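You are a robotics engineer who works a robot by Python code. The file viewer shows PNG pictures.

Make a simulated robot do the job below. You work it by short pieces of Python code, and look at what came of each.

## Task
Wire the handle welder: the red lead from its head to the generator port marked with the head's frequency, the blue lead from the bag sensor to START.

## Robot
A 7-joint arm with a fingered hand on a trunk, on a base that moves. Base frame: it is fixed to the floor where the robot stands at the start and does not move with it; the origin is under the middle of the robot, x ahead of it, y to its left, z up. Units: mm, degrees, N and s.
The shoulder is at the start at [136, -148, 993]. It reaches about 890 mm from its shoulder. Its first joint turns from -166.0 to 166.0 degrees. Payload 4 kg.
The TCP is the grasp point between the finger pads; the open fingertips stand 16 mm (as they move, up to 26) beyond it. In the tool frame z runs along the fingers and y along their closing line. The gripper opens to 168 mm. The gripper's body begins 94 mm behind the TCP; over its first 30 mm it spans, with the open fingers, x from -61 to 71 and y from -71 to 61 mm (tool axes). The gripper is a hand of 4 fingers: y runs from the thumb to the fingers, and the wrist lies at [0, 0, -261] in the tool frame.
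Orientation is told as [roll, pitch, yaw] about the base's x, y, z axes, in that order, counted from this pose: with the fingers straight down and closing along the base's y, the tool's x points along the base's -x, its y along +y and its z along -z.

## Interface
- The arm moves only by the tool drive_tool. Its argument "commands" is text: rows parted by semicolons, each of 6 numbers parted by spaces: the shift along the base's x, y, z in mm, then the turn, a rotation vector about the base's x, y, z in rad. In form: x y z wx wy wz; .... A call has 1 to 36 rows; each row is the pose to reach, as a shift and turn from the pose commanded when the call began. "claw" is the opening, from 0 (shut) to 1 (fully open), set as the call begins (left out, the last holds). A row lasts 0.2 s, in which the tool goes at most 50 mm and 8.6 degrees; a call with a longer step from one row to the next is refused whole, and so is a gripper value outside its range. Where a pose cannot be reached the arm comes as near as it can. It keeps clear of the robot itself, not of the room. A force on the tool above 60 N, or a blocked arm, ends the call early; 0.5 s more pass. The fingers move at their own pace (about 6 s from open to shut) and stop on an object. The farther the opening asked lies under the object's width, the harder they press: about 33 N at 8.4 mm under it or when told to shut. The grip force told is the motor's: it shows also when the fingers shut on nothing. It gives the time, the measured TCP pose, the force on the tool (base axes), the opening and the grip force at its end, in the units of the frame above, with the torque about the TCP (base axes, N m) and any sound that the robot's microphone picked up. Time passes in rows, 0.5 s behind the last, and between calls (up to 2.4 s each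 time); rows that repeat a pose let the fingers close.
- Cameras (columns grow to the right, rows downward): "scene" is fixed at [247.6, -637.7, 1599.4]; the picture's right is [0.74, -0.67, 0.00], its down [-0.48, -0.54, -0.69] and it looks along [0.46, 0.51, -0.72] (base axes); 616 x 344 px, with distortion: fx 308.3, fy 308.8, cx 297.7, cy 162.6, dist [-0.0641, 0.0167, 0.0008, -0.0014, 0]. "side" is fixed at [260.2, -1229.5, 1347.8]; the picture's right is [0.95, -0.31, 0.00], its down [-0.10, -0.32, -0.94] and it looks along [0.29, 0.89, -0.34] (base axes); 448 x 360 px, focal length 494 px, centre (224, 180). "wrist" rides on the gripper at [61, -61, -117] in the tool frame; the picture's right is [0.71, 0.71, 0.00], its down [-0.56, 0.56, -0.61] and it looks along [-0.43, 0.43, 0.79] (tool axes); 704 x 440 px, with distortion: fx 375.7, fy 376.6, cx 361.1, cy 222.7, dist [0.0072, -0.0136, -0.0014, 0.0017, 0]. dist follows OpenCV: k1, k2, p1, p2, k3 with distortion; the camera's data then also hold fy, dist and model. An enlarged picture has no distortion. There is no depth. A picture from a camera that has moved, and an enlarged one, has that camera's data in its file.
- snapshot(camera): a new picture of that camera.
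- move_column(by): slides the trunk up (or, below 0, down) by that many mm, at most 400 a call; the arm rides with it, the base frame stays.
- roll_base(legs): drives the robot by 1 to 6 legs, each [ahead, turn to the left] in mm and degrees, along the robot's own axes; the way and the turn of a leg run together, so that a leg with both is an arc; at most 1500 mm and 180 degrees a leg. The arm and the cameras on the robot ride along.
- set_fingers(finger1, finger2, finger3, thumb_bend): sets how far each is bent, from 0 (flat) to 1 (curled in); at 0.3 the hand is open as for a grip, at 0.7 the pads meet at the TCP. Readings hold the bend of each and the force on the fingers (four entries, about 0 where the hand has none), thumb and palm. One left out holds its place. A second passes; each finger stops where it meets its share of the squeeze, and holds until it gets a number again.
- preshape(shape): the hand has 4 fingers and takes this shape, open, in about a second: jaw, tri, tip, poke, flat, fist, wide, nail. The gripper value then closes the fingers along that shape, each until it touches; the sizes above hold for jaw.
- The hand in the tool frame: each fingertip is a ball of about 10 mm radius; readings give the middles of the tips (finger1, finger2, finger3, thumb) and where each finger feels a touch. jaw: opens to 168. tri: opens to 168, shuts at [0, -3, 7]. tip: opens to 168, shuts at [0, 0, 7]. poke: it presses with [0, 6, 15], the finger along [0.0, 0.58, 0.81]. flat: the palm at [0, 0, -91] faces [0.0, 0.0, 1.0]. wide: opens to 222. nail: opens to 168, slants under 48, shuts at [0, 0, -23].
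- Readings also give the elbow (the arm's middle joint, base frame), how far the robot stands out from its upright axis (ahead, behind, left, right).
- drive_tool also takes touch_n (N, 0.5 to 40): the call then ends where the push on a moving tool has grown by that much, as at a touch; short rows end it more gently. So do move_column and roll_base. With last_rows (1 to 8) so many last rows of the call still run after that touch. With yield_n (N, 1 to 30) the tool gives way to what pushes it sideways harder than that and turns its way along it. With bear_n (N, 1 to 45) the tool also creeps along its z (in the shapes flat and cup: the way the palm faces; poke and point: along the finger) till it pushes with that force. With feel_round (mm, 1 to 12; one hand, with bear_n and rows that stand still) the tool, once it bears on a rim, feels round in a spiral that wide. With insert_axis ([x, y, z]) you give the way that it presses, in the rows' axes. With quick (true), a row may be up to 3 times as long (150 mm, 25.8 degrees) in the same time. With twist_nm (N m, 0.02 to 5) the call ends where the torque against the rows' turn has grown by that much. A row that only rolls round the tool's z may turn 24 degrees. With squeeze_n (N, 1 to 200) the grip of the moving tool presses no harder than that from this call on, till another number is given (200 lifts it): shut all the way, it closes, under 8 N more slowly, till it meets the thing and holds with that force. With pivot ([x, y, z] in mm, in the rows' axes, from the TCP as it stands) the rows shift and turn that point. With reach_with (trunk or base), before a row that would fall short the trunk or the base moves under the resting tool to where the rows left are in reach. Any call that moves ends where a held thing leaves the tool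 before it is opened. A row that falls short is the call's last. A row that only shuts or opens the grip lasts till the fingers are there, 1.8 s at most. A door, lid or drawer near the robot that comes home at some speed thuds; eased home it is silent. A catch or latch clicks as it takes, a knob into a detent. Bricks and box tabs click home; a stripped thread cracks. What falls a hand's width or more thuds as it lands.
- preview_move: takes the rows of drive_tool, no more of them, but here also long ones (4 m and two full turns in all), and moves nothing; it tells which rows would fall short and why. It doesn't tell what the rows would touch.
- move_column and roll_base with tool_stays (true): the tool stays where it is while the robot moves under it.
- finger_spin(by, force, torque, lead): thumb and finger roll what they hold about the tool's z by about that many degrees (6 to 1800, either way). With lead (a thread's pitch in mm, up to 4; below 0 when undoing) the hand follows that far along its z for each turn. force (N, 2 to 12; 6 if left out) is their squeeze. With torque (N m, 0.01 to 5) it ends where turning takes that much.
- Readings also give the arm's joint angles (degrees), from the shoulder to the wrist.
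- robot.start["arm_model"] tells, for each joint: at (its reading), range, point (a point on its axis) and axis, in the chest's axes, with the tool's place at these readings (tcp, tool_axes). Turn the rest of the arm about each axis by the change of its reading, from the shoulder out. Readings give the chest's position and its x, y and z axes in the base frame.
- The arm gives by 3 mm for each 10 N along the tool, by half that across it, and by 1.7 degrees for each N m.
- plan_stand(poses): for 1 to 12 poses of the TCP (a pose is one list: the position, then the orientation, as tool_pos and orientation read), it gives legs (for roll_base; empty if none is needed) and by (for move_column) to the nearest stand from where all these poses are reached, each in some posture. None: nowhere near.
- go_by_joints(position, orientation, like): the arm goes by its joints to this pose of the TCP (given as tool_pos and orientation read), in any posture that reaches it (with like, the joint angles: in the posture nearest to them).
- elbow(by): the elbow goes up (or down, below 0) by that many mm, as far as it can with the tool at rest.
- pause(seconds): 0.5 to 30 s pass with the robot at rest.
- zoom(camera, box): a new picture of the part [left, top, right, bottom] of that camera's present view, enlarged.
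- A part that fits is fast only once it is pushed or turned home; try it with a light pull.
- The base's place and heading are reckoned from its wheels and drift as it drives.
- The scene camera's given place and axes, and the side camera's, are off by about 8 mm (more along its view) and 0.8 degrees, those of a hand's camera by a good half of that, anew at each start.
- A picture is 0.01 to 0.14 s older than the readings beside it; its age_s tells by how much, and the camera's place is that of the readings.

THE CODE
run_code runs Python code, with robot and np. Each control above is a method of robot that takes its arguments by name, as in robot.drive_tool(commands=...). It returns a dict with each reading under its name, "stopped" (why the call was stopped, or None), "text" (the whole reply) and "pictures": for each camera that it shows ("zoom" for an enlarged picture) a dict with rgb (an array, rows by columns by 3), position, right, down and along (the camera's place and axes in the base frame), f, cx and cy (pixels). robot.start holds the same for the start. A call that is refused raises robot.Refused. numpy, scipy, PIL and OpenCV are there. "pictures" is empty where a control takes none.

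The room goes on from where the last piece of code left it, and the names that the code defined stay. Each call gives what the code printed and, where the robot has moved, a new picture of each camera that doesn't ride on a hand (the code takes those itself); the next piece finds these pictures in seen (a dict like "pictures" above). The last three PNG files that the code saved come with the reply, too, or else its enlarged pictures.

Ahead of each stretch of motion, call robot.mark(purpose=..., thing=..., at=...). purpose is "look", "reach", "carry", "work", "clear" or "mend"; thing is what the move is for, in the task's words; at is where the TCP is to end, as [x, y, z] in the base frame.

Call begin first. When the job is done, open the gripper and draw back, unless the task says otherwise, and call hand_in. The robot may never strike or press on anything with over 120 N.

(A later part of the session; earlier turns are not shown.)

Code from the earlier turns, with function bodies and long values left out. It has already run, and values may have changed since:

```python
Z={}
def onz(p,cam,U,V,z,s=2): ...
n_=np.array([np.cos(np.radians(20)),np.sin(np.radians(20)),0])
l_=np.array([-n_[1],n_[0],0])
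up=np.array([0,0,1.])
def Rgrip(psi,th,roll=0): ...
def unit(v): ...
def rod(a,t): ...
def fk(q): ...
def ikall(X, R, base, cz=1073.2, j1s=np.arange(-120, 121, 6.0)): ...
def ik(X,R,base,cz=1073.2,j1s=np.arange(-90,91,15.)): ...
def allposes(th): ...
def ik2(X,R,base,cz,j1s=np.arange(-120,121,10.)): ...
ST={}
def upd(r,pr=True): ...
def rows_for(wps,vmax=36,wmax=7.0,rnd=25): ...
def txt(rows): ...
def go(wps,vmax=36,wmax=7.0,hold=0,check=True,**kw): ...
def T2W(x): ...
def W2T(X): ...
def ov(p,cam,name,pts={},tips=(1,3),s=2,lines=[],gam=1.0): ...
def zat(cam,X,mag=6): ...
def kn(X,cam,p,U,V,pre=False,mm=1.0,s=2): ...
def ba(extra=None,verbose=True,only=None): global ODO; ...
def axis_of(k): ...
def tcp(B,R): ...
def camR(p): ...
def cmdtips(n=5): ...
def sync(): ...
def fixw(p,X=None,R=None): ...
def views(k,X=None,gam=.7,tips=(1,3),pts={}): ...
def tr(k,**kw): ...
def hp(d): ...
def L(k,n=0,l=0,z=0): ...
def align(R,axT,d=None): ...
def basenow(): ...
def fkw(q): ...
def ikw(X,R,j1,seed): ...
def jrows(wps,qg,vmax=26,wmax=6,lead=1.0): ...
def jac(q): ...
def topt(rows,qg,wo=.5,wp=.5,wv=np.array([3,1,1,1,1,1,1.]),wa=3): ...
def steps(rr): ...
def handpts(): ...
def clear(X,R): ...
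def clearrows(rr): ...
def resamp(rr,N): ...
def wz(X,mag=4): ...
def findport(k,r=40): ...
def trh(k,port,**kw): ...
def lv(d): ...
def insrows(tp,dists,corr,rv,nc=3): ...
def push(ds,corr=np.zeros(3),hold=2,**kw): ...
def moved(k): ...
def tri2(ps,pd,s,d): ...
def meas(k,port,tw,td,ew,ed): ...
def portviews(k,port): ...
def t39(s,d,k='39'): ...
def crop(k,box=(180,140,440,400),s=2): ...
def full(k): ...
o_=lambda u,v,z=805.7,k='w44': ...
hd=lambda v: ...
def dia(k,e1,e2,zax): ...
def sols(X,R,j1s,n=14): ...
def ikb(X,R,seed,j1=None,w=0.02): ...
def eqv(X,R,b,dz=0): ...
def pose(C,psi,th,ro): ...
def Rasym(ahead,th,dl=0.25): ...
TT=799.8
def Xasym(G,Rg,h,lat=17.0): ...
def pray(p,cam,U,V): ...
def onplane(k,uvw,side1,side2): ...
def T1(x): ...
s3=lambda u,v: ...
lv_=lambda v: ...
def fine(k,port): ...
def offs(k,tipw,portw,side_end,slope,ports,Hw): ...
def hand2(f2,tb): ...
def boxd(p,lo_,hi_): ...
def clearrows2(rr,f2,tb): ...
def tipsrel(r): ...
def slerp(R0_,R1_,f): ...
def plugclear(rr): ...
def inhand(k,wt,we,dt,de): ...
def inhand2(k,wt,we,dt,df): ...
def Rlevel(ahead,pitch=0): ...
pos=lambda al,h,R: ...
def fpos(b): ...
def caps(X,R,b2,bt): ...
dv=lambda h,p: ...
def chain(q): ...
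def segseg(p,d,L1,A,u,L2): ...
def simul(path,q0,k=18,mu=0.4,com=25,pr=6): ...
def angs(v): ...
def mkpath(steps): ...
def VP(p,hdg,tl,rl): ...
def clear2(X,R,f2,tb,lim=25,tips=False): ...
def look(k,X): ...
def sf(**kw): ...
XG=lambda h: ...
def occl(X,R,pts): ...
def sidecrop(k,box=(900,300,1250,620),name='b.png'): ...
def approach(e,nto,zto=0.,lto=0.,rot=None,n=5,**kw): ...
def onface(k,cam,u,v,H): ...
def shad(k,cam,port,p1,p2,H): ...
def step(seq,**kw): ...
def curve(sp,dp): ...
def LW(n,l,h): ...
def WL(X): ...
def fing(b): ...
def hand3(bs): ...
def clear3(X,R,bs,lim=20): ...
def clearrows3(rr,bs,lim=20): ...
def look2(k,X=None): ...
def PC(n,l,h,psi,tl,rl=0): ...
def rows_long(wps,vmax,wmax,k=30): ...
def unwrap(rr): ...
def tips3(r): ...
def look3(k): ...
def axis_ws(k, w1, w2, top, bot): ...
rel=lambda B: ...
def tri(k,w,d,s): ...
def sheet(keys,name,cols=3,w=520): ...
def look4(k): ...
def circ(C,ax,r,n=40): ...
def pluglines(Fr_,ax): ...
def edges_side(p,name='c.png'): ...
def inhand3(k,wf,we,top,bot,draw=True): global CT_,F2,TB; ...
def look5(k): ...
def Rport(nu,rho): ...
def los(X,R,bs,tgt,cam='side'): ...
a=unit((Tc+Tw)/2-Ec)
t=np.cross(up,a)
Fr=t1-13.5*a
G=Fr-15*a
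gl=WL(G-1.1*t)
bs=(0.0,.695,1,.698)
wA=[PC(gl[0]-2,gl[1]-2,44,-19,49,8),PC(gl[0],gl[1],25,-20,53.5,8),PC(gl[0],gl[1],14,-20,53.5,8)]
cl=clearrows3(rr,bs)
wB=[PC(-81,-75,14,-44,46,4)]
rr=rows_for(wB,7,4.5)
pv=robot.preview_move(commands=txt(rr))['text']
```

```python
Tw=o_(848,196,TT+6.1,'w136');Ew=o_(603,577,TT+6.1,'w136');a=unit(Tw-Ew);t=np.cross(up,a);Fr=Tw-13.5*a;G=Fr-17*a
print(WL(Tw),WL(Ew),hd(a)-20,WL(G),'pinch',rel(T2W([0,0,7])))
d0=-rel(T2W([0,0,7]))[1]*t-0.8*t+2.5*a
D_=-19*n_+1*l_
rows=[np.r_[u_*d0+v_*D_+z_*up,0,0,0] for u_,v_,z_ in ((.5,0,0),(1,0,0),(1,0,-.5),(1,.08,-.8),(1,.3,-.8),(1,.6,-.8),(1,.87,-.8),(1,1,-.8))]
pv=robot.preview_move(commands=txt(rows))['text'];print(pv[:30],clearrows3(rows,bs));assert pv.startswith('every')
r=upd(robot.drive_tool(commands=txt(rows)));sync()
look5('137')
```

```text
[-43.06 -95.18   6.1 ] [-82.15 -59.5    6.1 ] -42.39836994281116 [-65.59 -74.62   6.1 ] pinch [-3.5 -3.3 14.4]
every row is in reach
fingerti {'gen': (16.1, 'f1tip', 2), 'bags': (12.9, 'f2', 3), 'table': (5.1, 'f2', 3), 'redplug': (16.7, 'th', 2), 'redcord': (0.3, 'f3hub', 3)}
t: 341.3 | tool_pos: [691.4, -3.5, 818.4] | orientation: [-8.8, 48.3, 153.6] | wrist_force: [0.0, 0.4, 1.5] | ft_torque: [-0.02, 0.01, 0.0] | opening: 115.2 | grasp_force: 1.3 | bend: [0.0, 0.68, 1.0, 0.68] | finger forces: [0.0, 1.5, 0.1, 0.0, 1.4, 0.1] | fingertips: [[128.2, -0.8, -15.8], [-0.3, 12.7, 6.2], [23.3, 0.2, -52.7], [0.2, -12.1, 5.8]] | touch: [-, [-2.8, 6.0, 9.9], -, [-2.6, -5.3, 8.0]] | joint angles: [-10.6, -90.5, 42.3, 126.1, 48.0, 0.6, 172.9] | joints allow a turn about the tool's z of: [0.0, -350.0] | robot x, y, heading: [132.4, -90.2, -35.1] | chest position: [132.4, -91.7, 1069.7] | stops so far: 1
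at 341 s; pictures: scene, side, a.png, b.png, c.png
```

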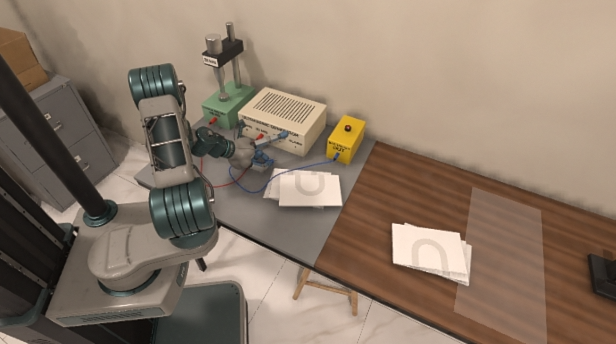

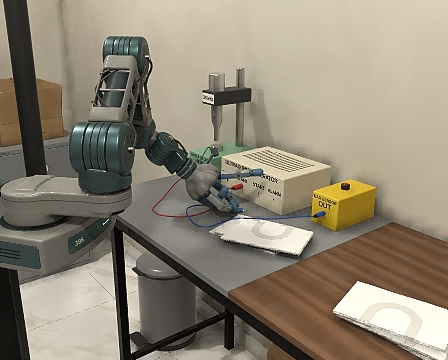

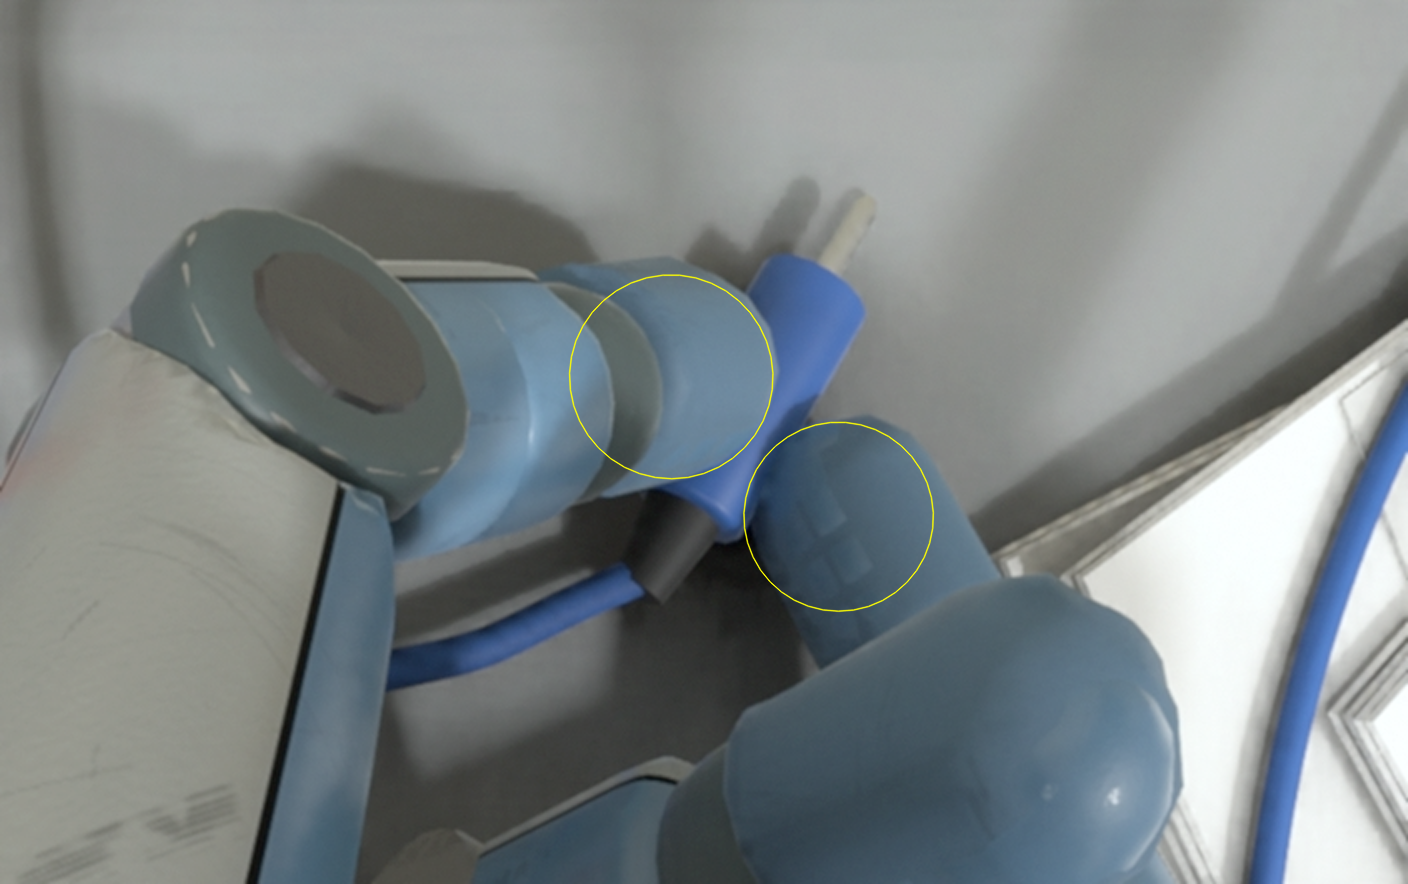

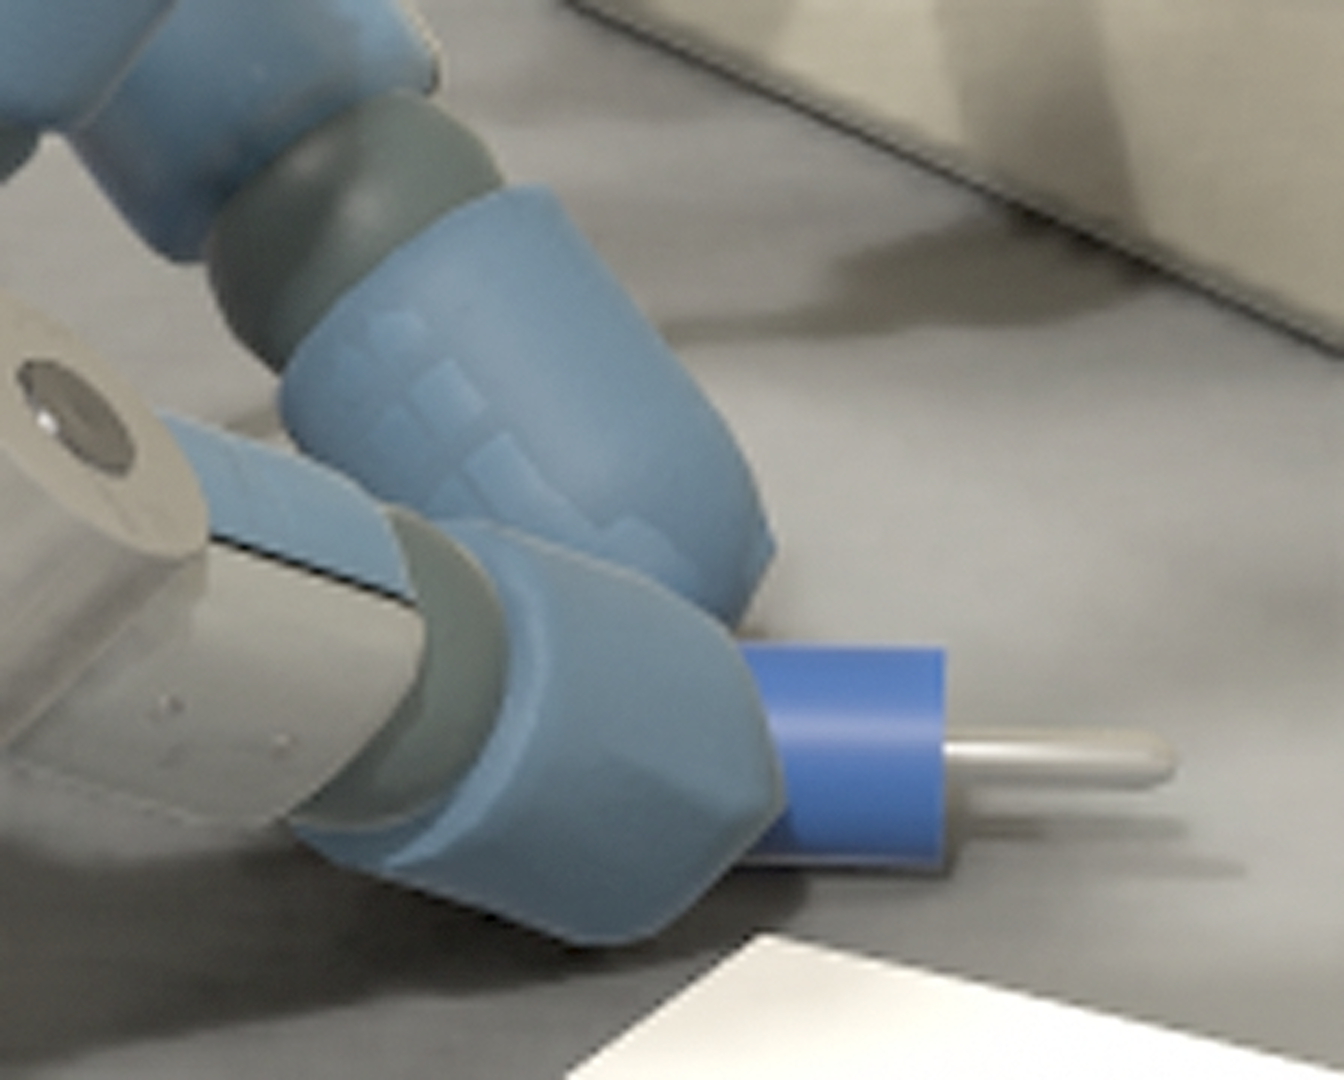

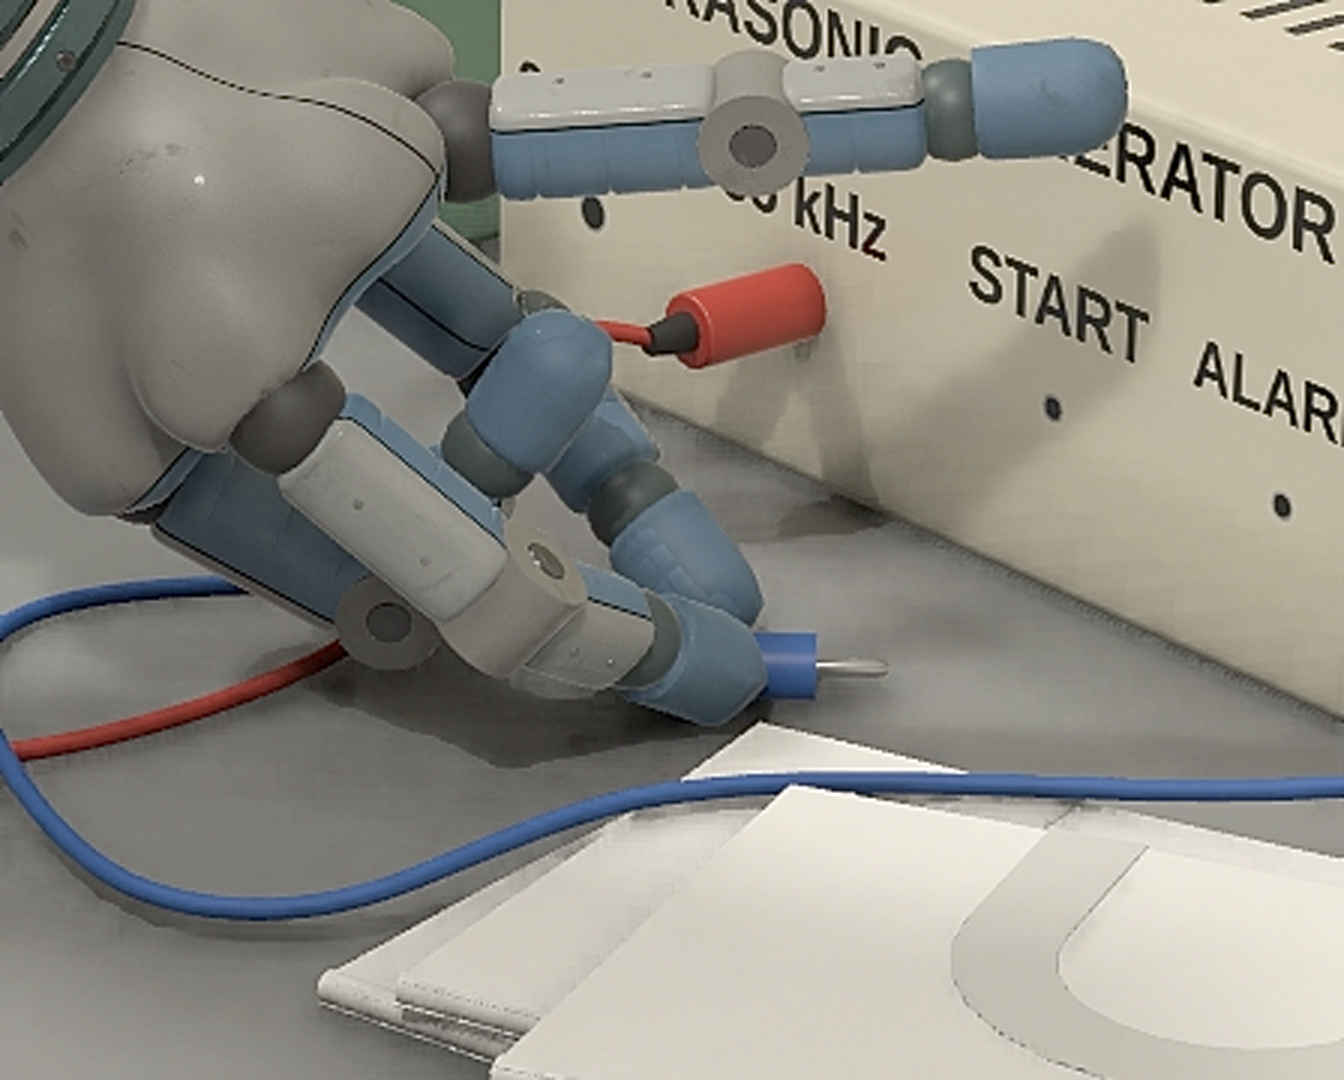

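```python
Tw=o_(872,196,TT+6.1,'w137');Ew=o_(643,580,TT+6.1,'w137');a=unit(Tw-Ew);t=np.cross(up,a);Fr=Tw-13.5*a;G=Fr-17*a;gl=WL(G);pf=hd(a)-20
print(WL(Tw),WL(Ew),pf,gl)
Xt,Rt=PC(gl[0],gl[1],23,pf,1)
print(clear3(*PC(gl[0],gl[1],11,pf,1),(.602,.69,1,.69)))
robot.mark(purpose='mend',thing='blue lead, fallen plug',at=[float(v) for v in Xt-[0,0,11]])
r=go([(ST['X']+8*up,ST['R']),PC(gl[0]-3,gl[1]+2,28,pf,43,0)],vmax=8,wmax=4,);sync()
if r['stopped']: r=go([PC(gl[0]-3,gl[1]+2,28,pf,43,0)],vmax=8,wmax=4);sync()
print([clear3(ST['X'],ST['R'],(b,.69,1,.69)) for b in (0,.15,.3)])
r=sf(finger1=0.602,finger2=0.688,thumb_bend=0.692)
wps=[PC(gl[0]-2,gl[1]+1,29,pf,30,0),(Xt,Rt)]
rr=rows_for(wps,8,4);print(len(rr),clearrows3(rr[:5],(.38,.69,1,.69)),clearrows3(rr[:9],(.5,.69,1,.69)),clearrows3(rr,(.6,.69,1,.69)))
r=go(wps,vmax=8,wmax=4);sync();tips3(r)
look4('138')
```

```text
[-58.36 -96.78   6.1 ] [-97.97 -62.34   6.1 ] -41.000921317525425 [-81.38 -76.77   6.1 ]
{'gen': (18.0, 'f1hub'), 'bags': (7.3, 'f2'), 'table': (6.1, 'f2')}
t: 342.5 | tool_pos: [693.0, -3.9, 829.9] | orientation: [-3.0, 45.2, 157.2] | wrist_force: [-0.7, 0.3, 0.0] | ft_torque: [0.02, 0.0, 0.01] | opening: 115.4 | grasp_force: 0.0 | bend: [0.0, 0.69, 1.0, 0.69] | finger forces: [0.1, 0.1, 0.1, 0.0, 0.1, 0.0] | fingertips: [[128.2, -0.8, -15.8], [-0.6, 12.2, 6.2], [23.3, 0.2, -52.7], [0.3, -12.2, 6.8]] | joint angles: [-12.0, -86.6, 37.9, 124.3, 45.2, 6.9, 164.7] | joints allow a turn about the tool's z of: [10.0, -340.0] | robot x, y, heading: [132.4, -90.2, -35.1] | chest position: [132.5, -91.6, 1069.7] | stops so far: 1 | stopped in row 4: the held thing left the tool; the commanded pose is now the measured one
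t: 343.5 | tool_pos: [694.2, -2.7, 831.7] | orientation: [-0.2, 43.0, 158.6] | wrist_force: [0.0, -0.5, 0.3] | ft_torque: [-0.01, -0.01, -0.01] | opening: 115.4 | grasp_force: 0.1 | bend: [0.0, 0.69, 1.0, 0.69] | finger forces: [0.0, 0.0, 0.1, 0.1, 0.0, 0.0] | fingertips: [[128.2, -0.8, -15.8], [-0.6, 12.2, 6.2], [23.3, 0.2, -52.7], [0.3, -12.2, 6.8]] | joint angles: [-12.7, -84.3, 36.5, 122.6, 43.5, 10.5, 160.7] | joints allow a turn about the tool's z of: [10.0, -330.0] | robot x, y, heading: [132.4, -90.2, -35.1] | chest position: [132.5, -91.7, 1069.7] | stops so far: 1
[{'bags': (19.1, 'f2'), 'redcord': (14.9, 'thhub')}, {'gen': (19.6, 'f1tip'), 'bags': (19.1, 'f2'), 'redcord': (14.9, 'thhub')}, {'bags': (19.1, 'f2'), 'redcord': (14.9, 'thhub')}]
{'finger1': 0.602, 'finger2': 0.688, 'thumb_bend': 0.692} t 344.7 bend [0.36, 0.68, 1.0, 0.69] F [0.0, 0.0, 0.1, 0.1, 0.1, 0.1] f2 [ 0.3 12.8  4.7] th [  0.3 -12.2   6.8] f3 [ 23.3   0.2 -52.7] dist 25.1 []
13 {'bags': (18.4, 'f2', 4), 'redcord': (15.7, 'thhub', 0)} {'bags': (16.3, 'f2', 8), 'redcord': (15.7, 'thhub', 0), 'gen': (17.6, 'f1hub', 8), 'table': (19.9, 'f2', 8)} {'bags': (14.8, 'f2', 12), 'redcord': (15.7, 'thhub', 0), 'table': (18.1, 'f2', 12), 'gen': (17.8, 'f1hub', 12)}
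t: 347.7 | tool_pos: [702.8, -5.6, 830.0] | orientation: [0.0, 1.2, 159.4] | wrist_force: [-0.1, 0.6, 0.9] | ft_torque: [-0.03, 0.04, 0.01] | opening: 17.9 | grasp_force: 0.1 | bend: [0.6, 0.68, 1.0, 0.69] | finger forces: [0.0, 0.0, 0.1, 0.0, 0.0, 0.0] | fingertips: [[30.6, 0.2, 6.4], [-0.2, 14.0, 6.0], [23.3, 0.2, -52.7], [0.3, -12.2, 6.8]] | joint angles: [-9.2, -54.3, 35.8, 97.5, 1.2, 45.9, 138.0] | joints allow a turn about the tool's z of: [30.0, -310.0] | robot x, y, heading: [132.4, -90.2, -35.1] | chest position: [132.4, -91.7, 1069.7] | stops so far: 1
0 [31.6  0.9 24.4] [30.6  0.  23.8]
1 [  0.9 -13.1  24.2] [ -0.1 -14.   23.6]
3 [ 1.3 13.1 23.4] [ 0.2 12.2 22.8]
at 348 s; pictures: scene, side, a.png, c.png, b.png
```

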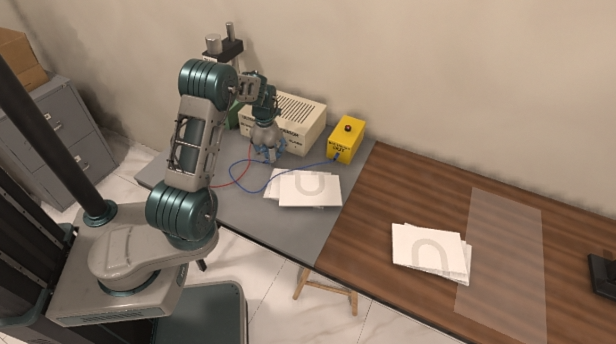

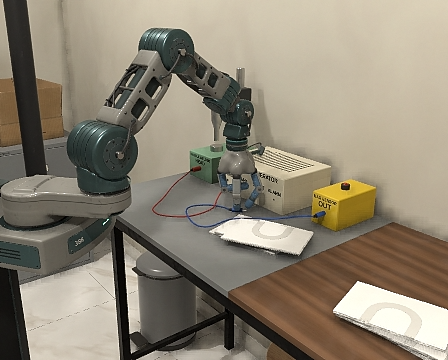

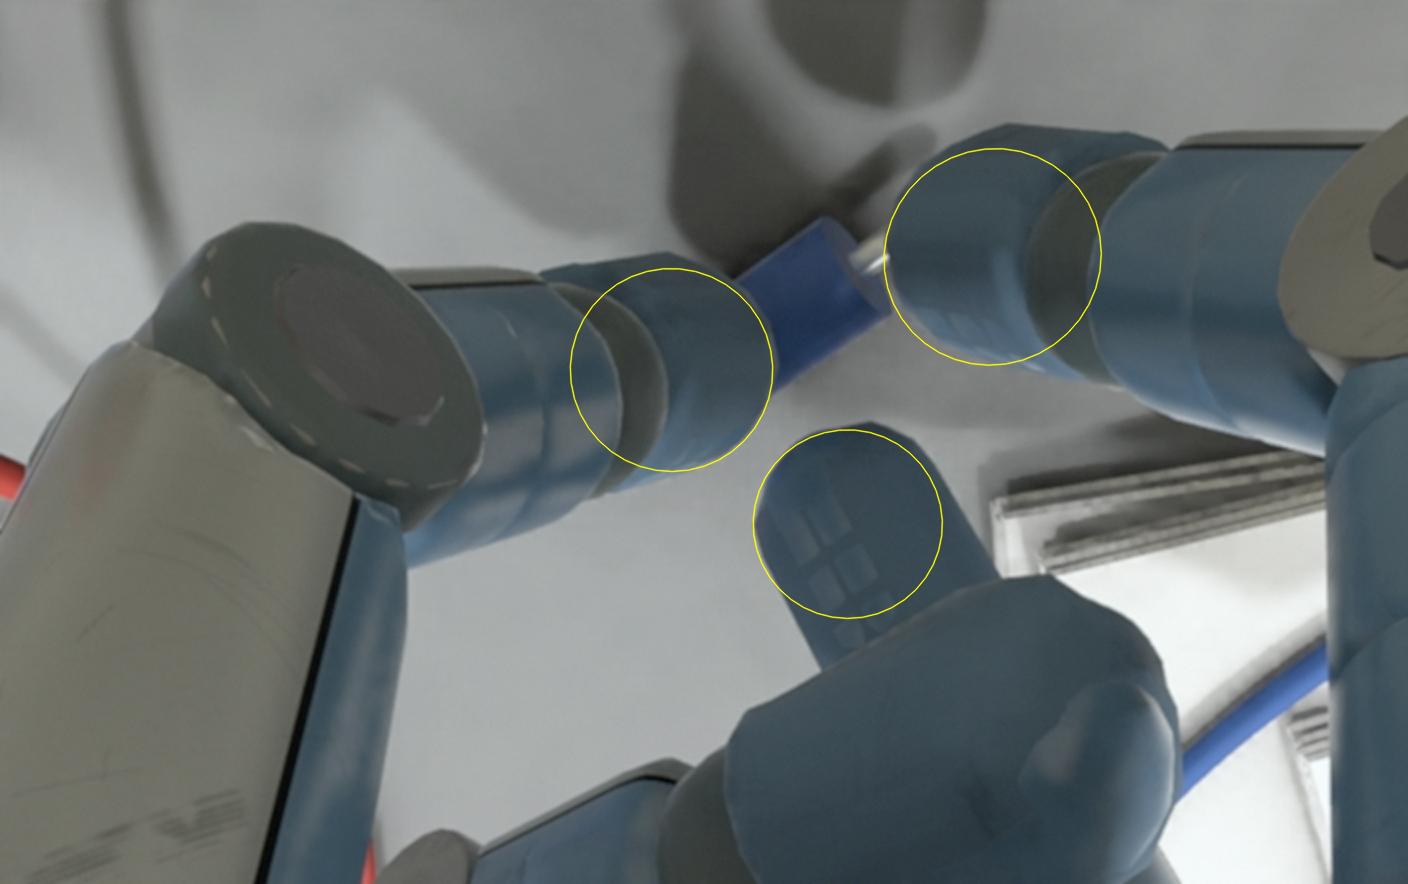

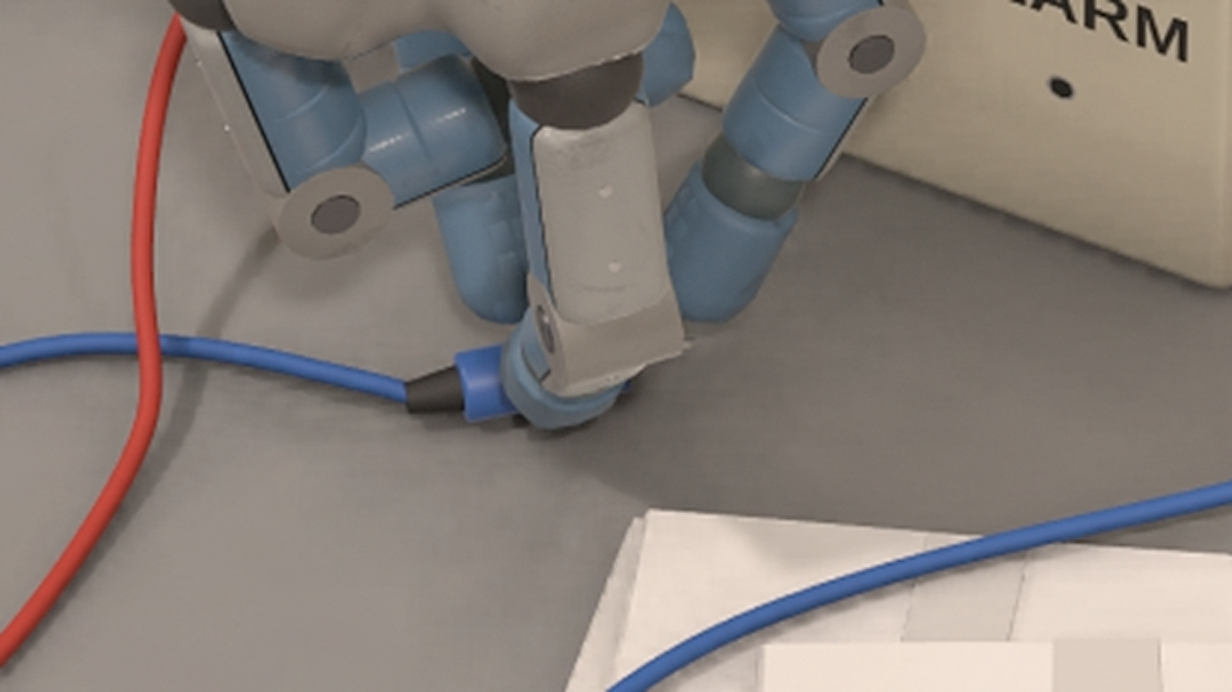

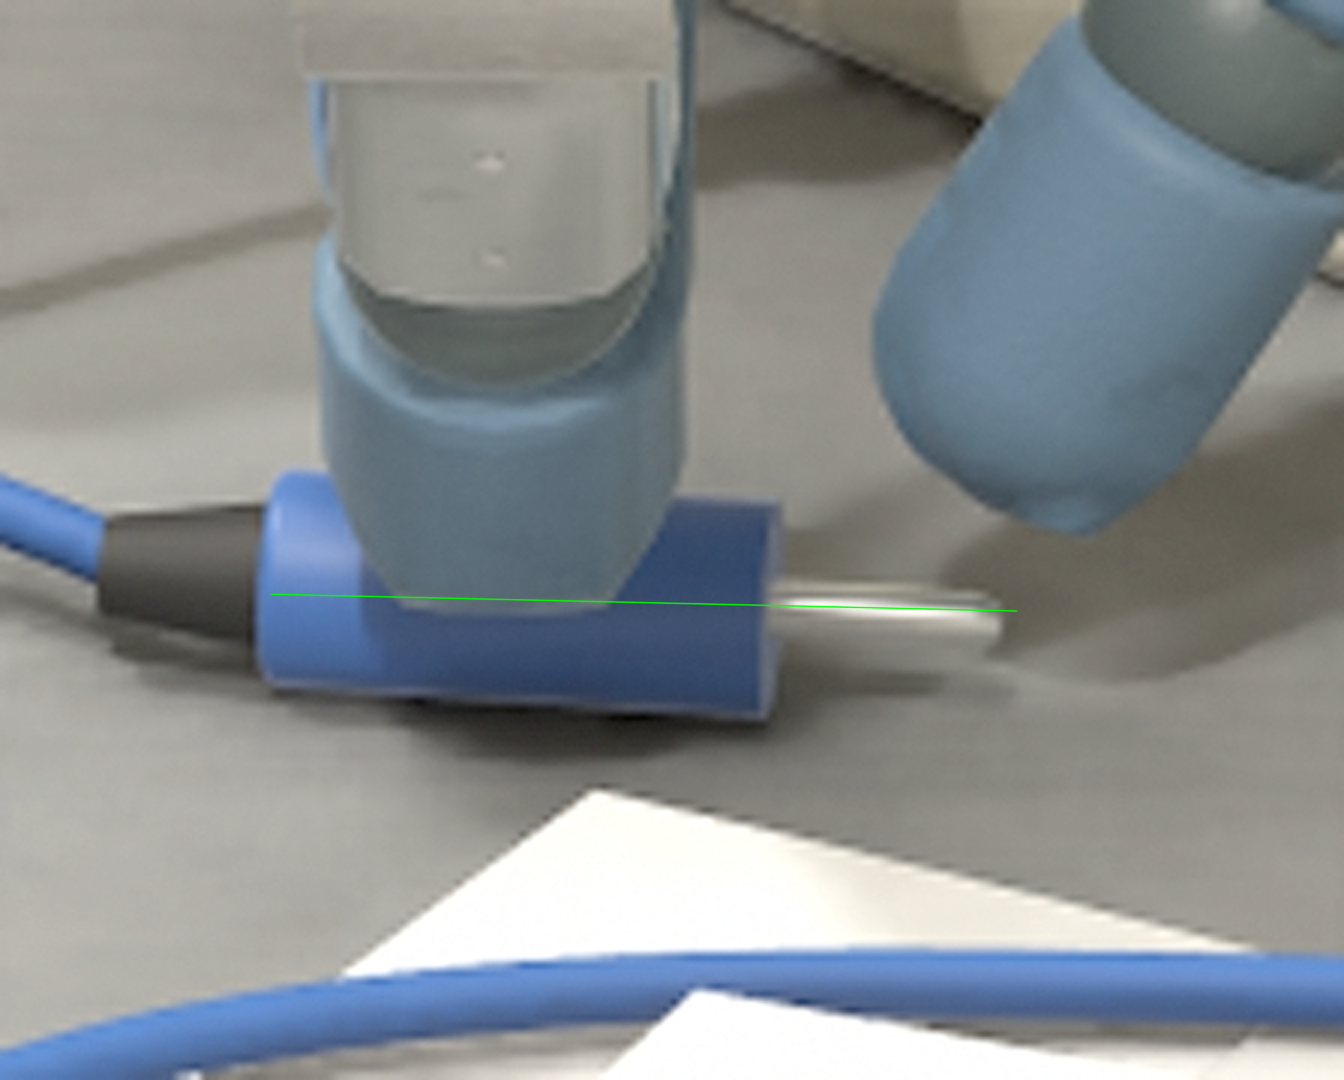

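```python
Fs=onz(Z['d138b'],'side',*s3(773,609),TT+6.1);Es=onz(Z['d138b'],'side',*s3(102,563),TT+6.1)
Ec=onz(Z['s138'],'scene',408,396,TT+6.1);Tc=onz(Z['s138'],'scene',692,342,TT+6.1)
Fw=o_(859,264,TT+6.1,'w138');u1=o_(826,217,TT+6.1,'w138')-o_(735,279,TT+6.1,'w138');u2=o_(890,313,TT+6.1,'w138')-o_(775,394,TT+6.1,'w138')
print('side',rel(Fs),rel(Es),hd(Fs-Es),'scene',rel(Ec),rel(Tc),hd(Tc-Ec),'wrist',rel(Fw),hd(u1),hd(u2),'hand',hd(ST['R'][:,0]))
ft=np.array(ST['r']['fingertips']);M=T2W;a4=unit(unit(Tc-Ec)+unit(u1)+unit(u2))
nail=[M(ft[0]+[1.8,-5.8,11.8]),M(ft[0]+[1.8,5.8,11.8])];n2=[M(ft[1]+[-5.8,.8,12]),M(ft[1]+[5.8,.8,12])]
ov(Z['d138b'],'side','b.png',tips=(0,1,3),s=3,gam=.7,lines=[nail,n2]+pluglines(Fw,a4))
zz=zat('scene',Fr-8*a+4*up,16);ov(zz,'scene','c.png',tips=(0,1,3),gam=.7,lines=[nail,n2]+pluglines(Fw,a4))
```

```text
side [16.6 -0.5  6.1] [-23.2   4.2   6.1] -27.749310392502228 scene [-22.8   4.5   6.1] [29.2 -1.5  6.1] -27.566155077338237 wrist [16.2  0.2  6.1] -28.44283347828058 -25.684666627251502 hand -20.599999999999998
at 348 s; pictures: b.png, c.png
```

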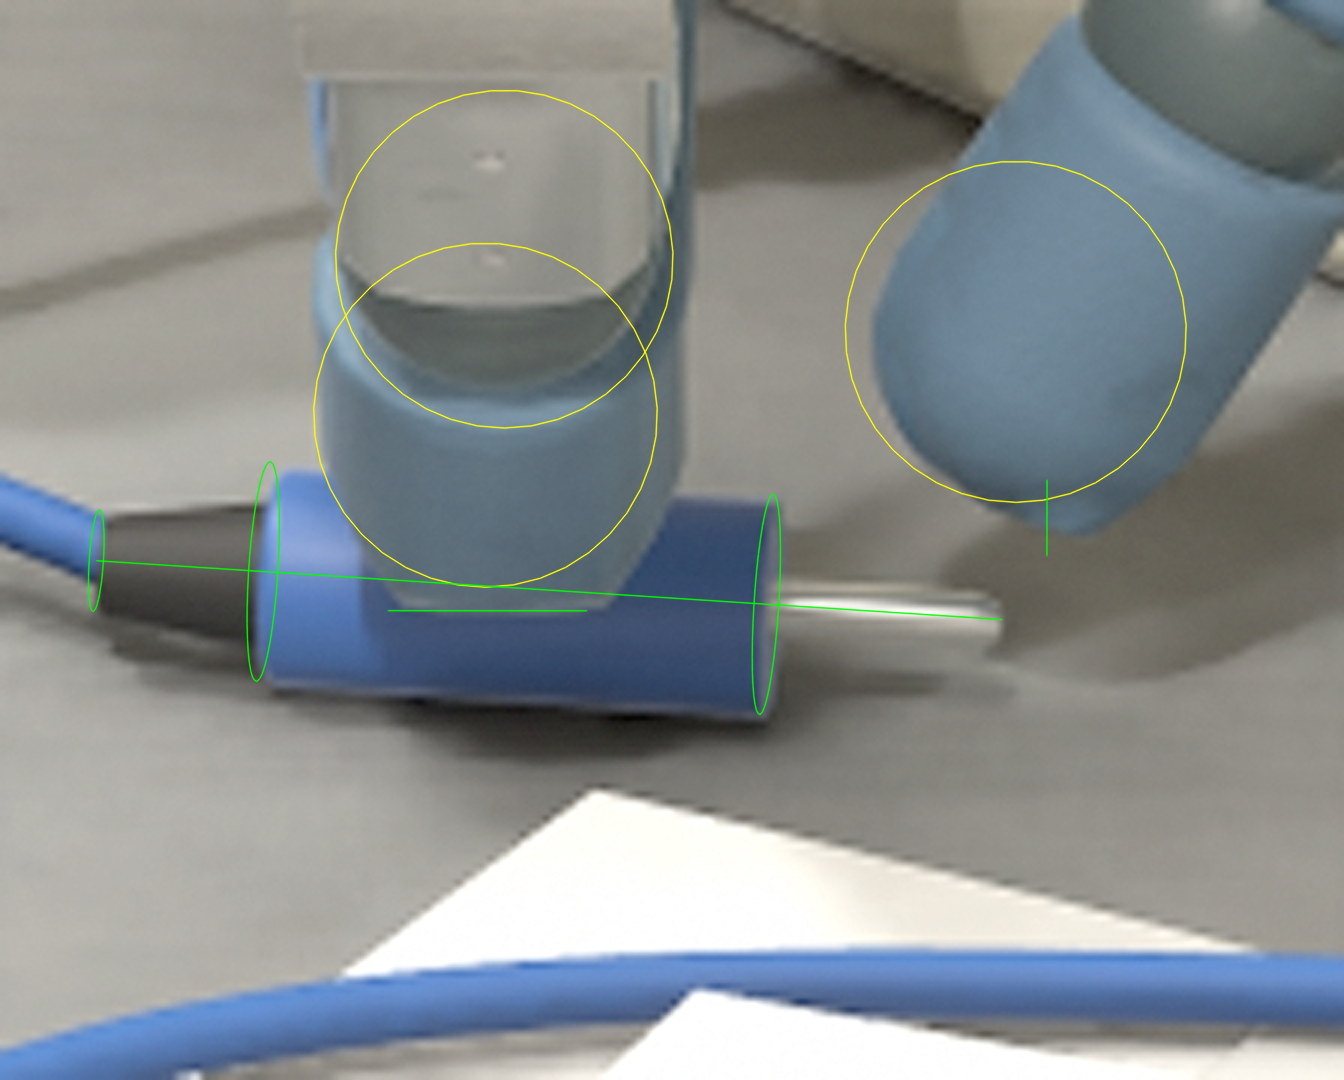

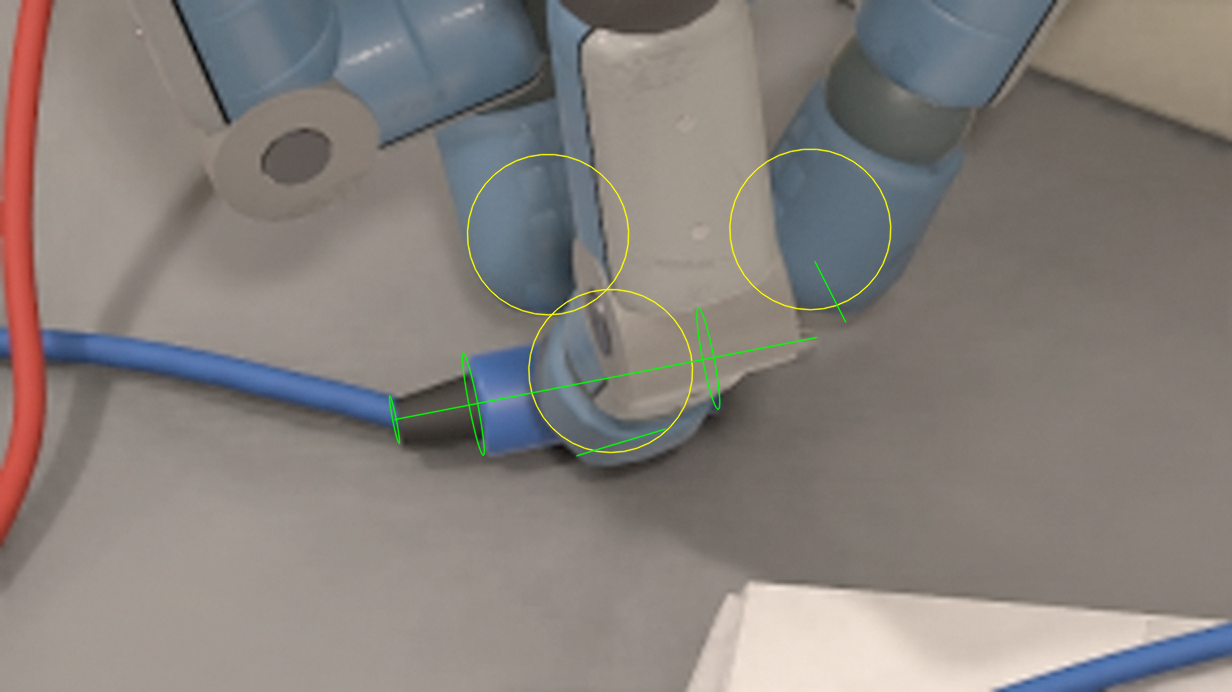

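```python
import inspect
print(ST['X'],ST['Xm'],ST['r']['text'])
print(a4, Fw, rel(Fw))
look4('139')
```

```text
[701.52  -6.05 829.39] [702.8  -5.6 830. ] t: 347.7
tool_pos: [702.8, -5.6, 830.0]
orientation: [0.0, 1.2, 159.4]
wrist_force: [-0.1, 0.6, 0.9]
ft_torque: [-0.03, 0.04, 0.01]
opening: 17.9
grasp_force: 0.1
shape: fingers
bend: [0.6, 0.68, 1.0, 0.69]
finger forces: [0.0, 0.0, 0.1, 0.0, 0.0, 0.0]
fingertips: [[30.6, 0.2, 6.4], [-0.2, 14.0, 6.0], [23.3, 0.2, -52.7], [0.3, -12.2, 6.8]]
joint angles: [-9.2, -54.3, 35.8, 97.5, 1.2, 45.9, 138.0]
elbow: [491.1, -114.6, 1262.1]
joints allow a turn about the tool's z of: [30.0, -310.0]
trunk travel left (down, up): [-553.0, 37.0]
robot x, y, heading: [132.4, -90.2, -35.1]
stands out: [493.0, 255.0, 499.0, 267.0]
chest position: [132.4, -91.7, 1069.7]
chest axes: [[0.817, -0.5767, 0.0], [0.5767, 0.817, -0.0002], [0.0001, 0.0001, 1.0]]
stops so far: 1
[ 0.89 -0.46  0.  ] [716.84 -11.75 805.9 ] [16.2  0.2  6.1]
at 348 s; pictures: a.png, c.png, b.png
```

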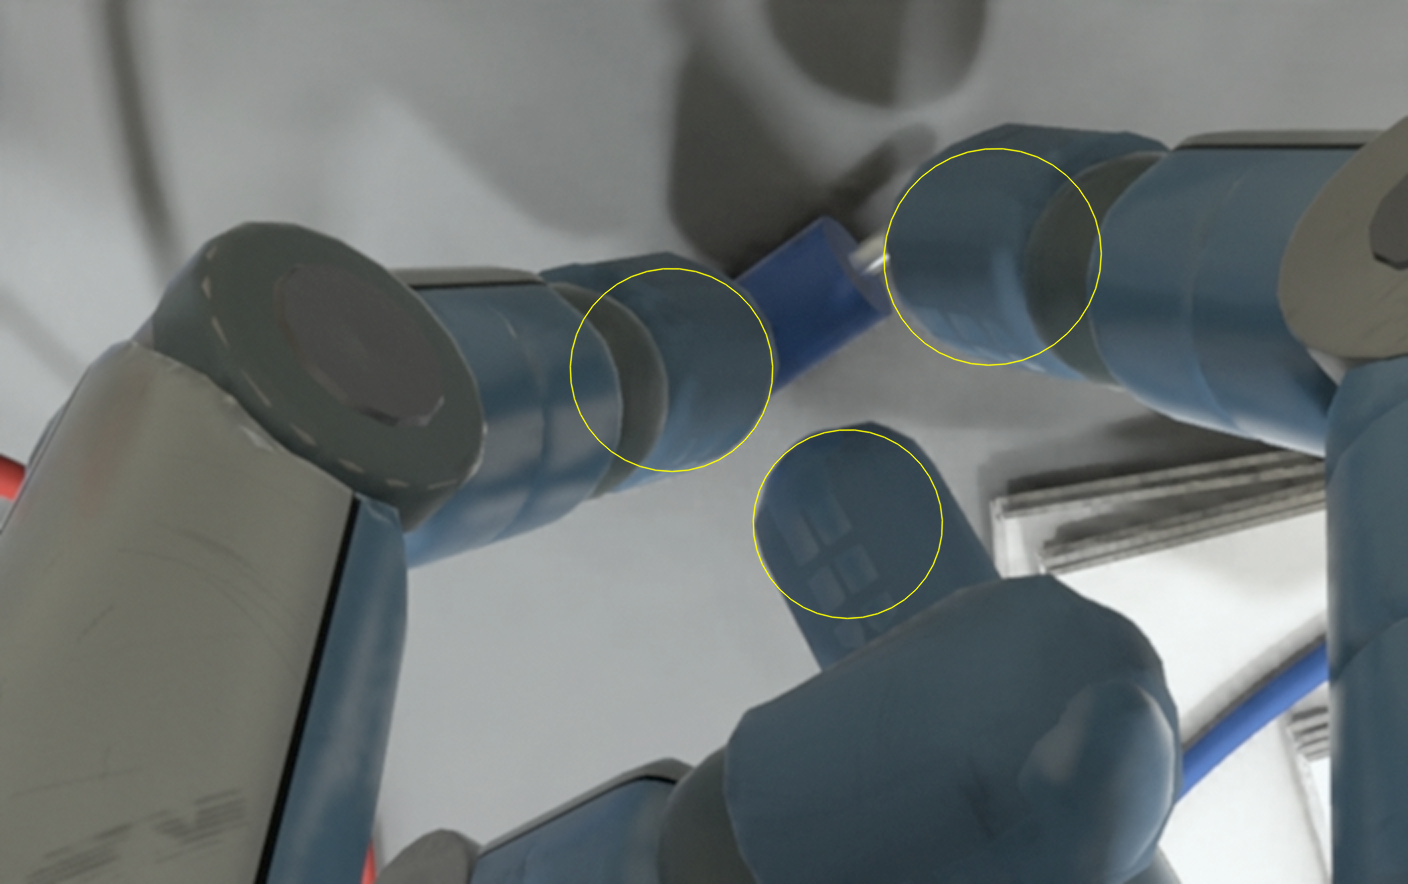

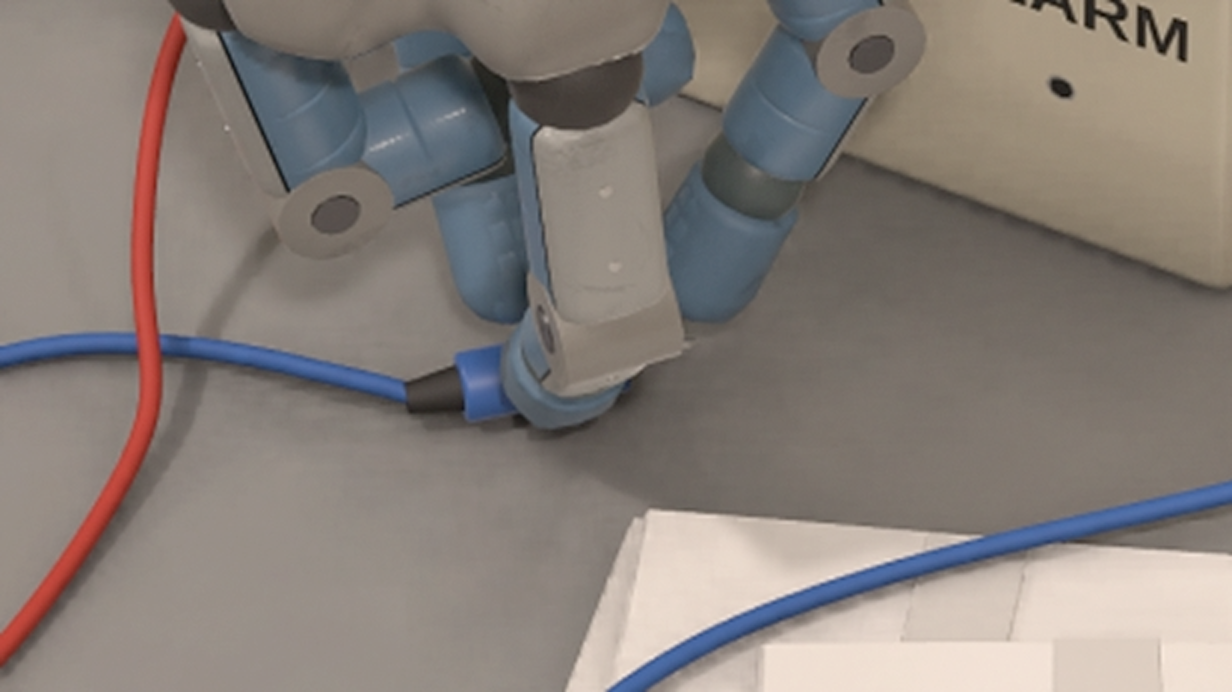

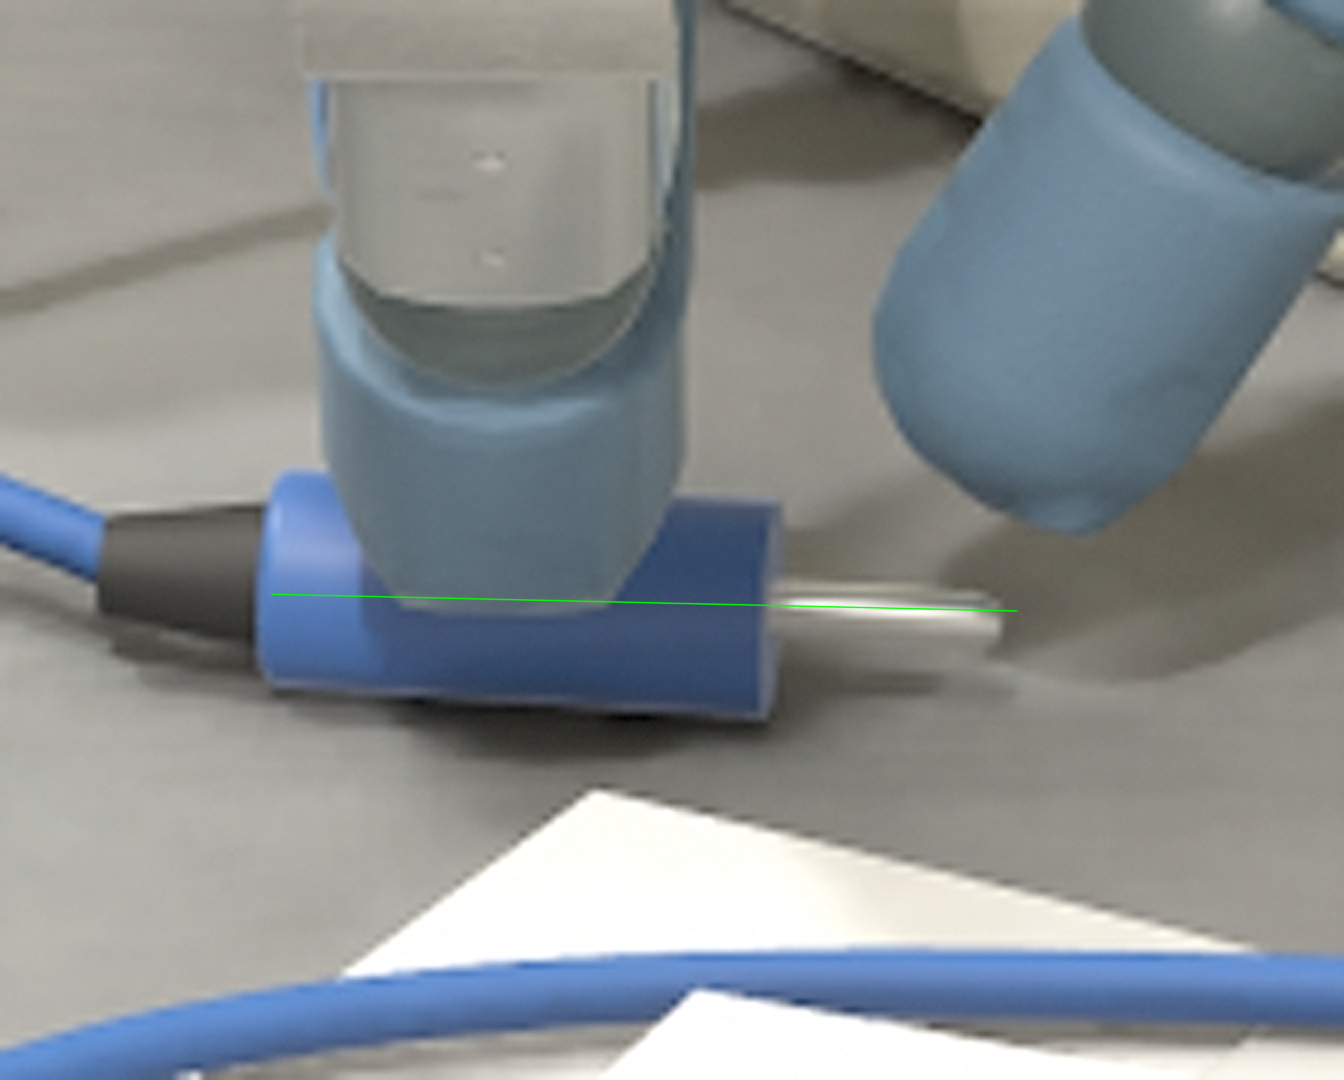

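```python
a_old,t_old=a.copy(),t.copy()
a=unit(a4.copy());t=np.cross(up,a);Fr=Fw.copy()+0.2*a;G=Fr-17*a
print('G local',WL(G),hd(a))
Rt=Rgrip(hd(a)-0.7,1.0)
ball=np.array([30.6,0.2,6.4]);pc=np.array([0,0.9,6.4])
Bt=Fr+(13.5-0.8)*a;Xt=Bt-Rt@ball;Xt[2]=TT+21.5-(Rt@pc)[2]
print('ball',rel(Xt+Rt@ball),'pads',rel(Xt+Rt@pc),'shift',Xt-ST['X'])
robot.mark(purpose='reach',thing='blue lead, loose plug',at=list(map(float,Xt)))
r=go([(Xt,Rt)],vmax=5,wmax=4);sync();tips3(r);look4('140')
```

```text
G local [-80.43 -74.95   6.1 ] -27.231250262746
ball [29.7  0.  22. ] pads [-0.9 -0.3 21.5] shift [-0.25  2.96 -1.7 ]
t: 348.7 | tool_pos: [701.6, -4.1, 827.4] | orientation: [0.0, 1.1, 152.4] | wrist_force: [0.1, -0.6, 1.1] | ft_torque: [-0.01, -0.01, 0.0] | opening: 17.9 | grasp_force: 0.1 | bend: [0.6, 0.68, 1.0, 0.69] | finger forces: [0.0, 0.0, 0.0, 0.0, 0.0, 0.0] | fingertips: [[30.6, 0.2, 6.4], [-0.2, 14.0, 6.0], [23.3, 0.2, -52.7], [0.3, -12.2, 6.8]] | joint angles: [-10.2, -53.5, 35.9, 97.8, 1.3, 45.7, 145.3] | joints allow a turn about the tool's z of: [30.0, -320.0] | robot x, y, heading: [132.4, -90.2, -35.1] | chest position: [132.4, -91.6, 1069.8] | stops so far: 1
0 [30.5 -0.6 21.8] [29.7  0.1 22.2]
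1 [ -0.4 -14.2  21.6] [ -1.2 -13.5  22. ]
3 [ 0.3 12.  20.8] [-0.5 12.7 21.2]
at 349 s; pictures: scene, side, a.png, c.png, b.png
```

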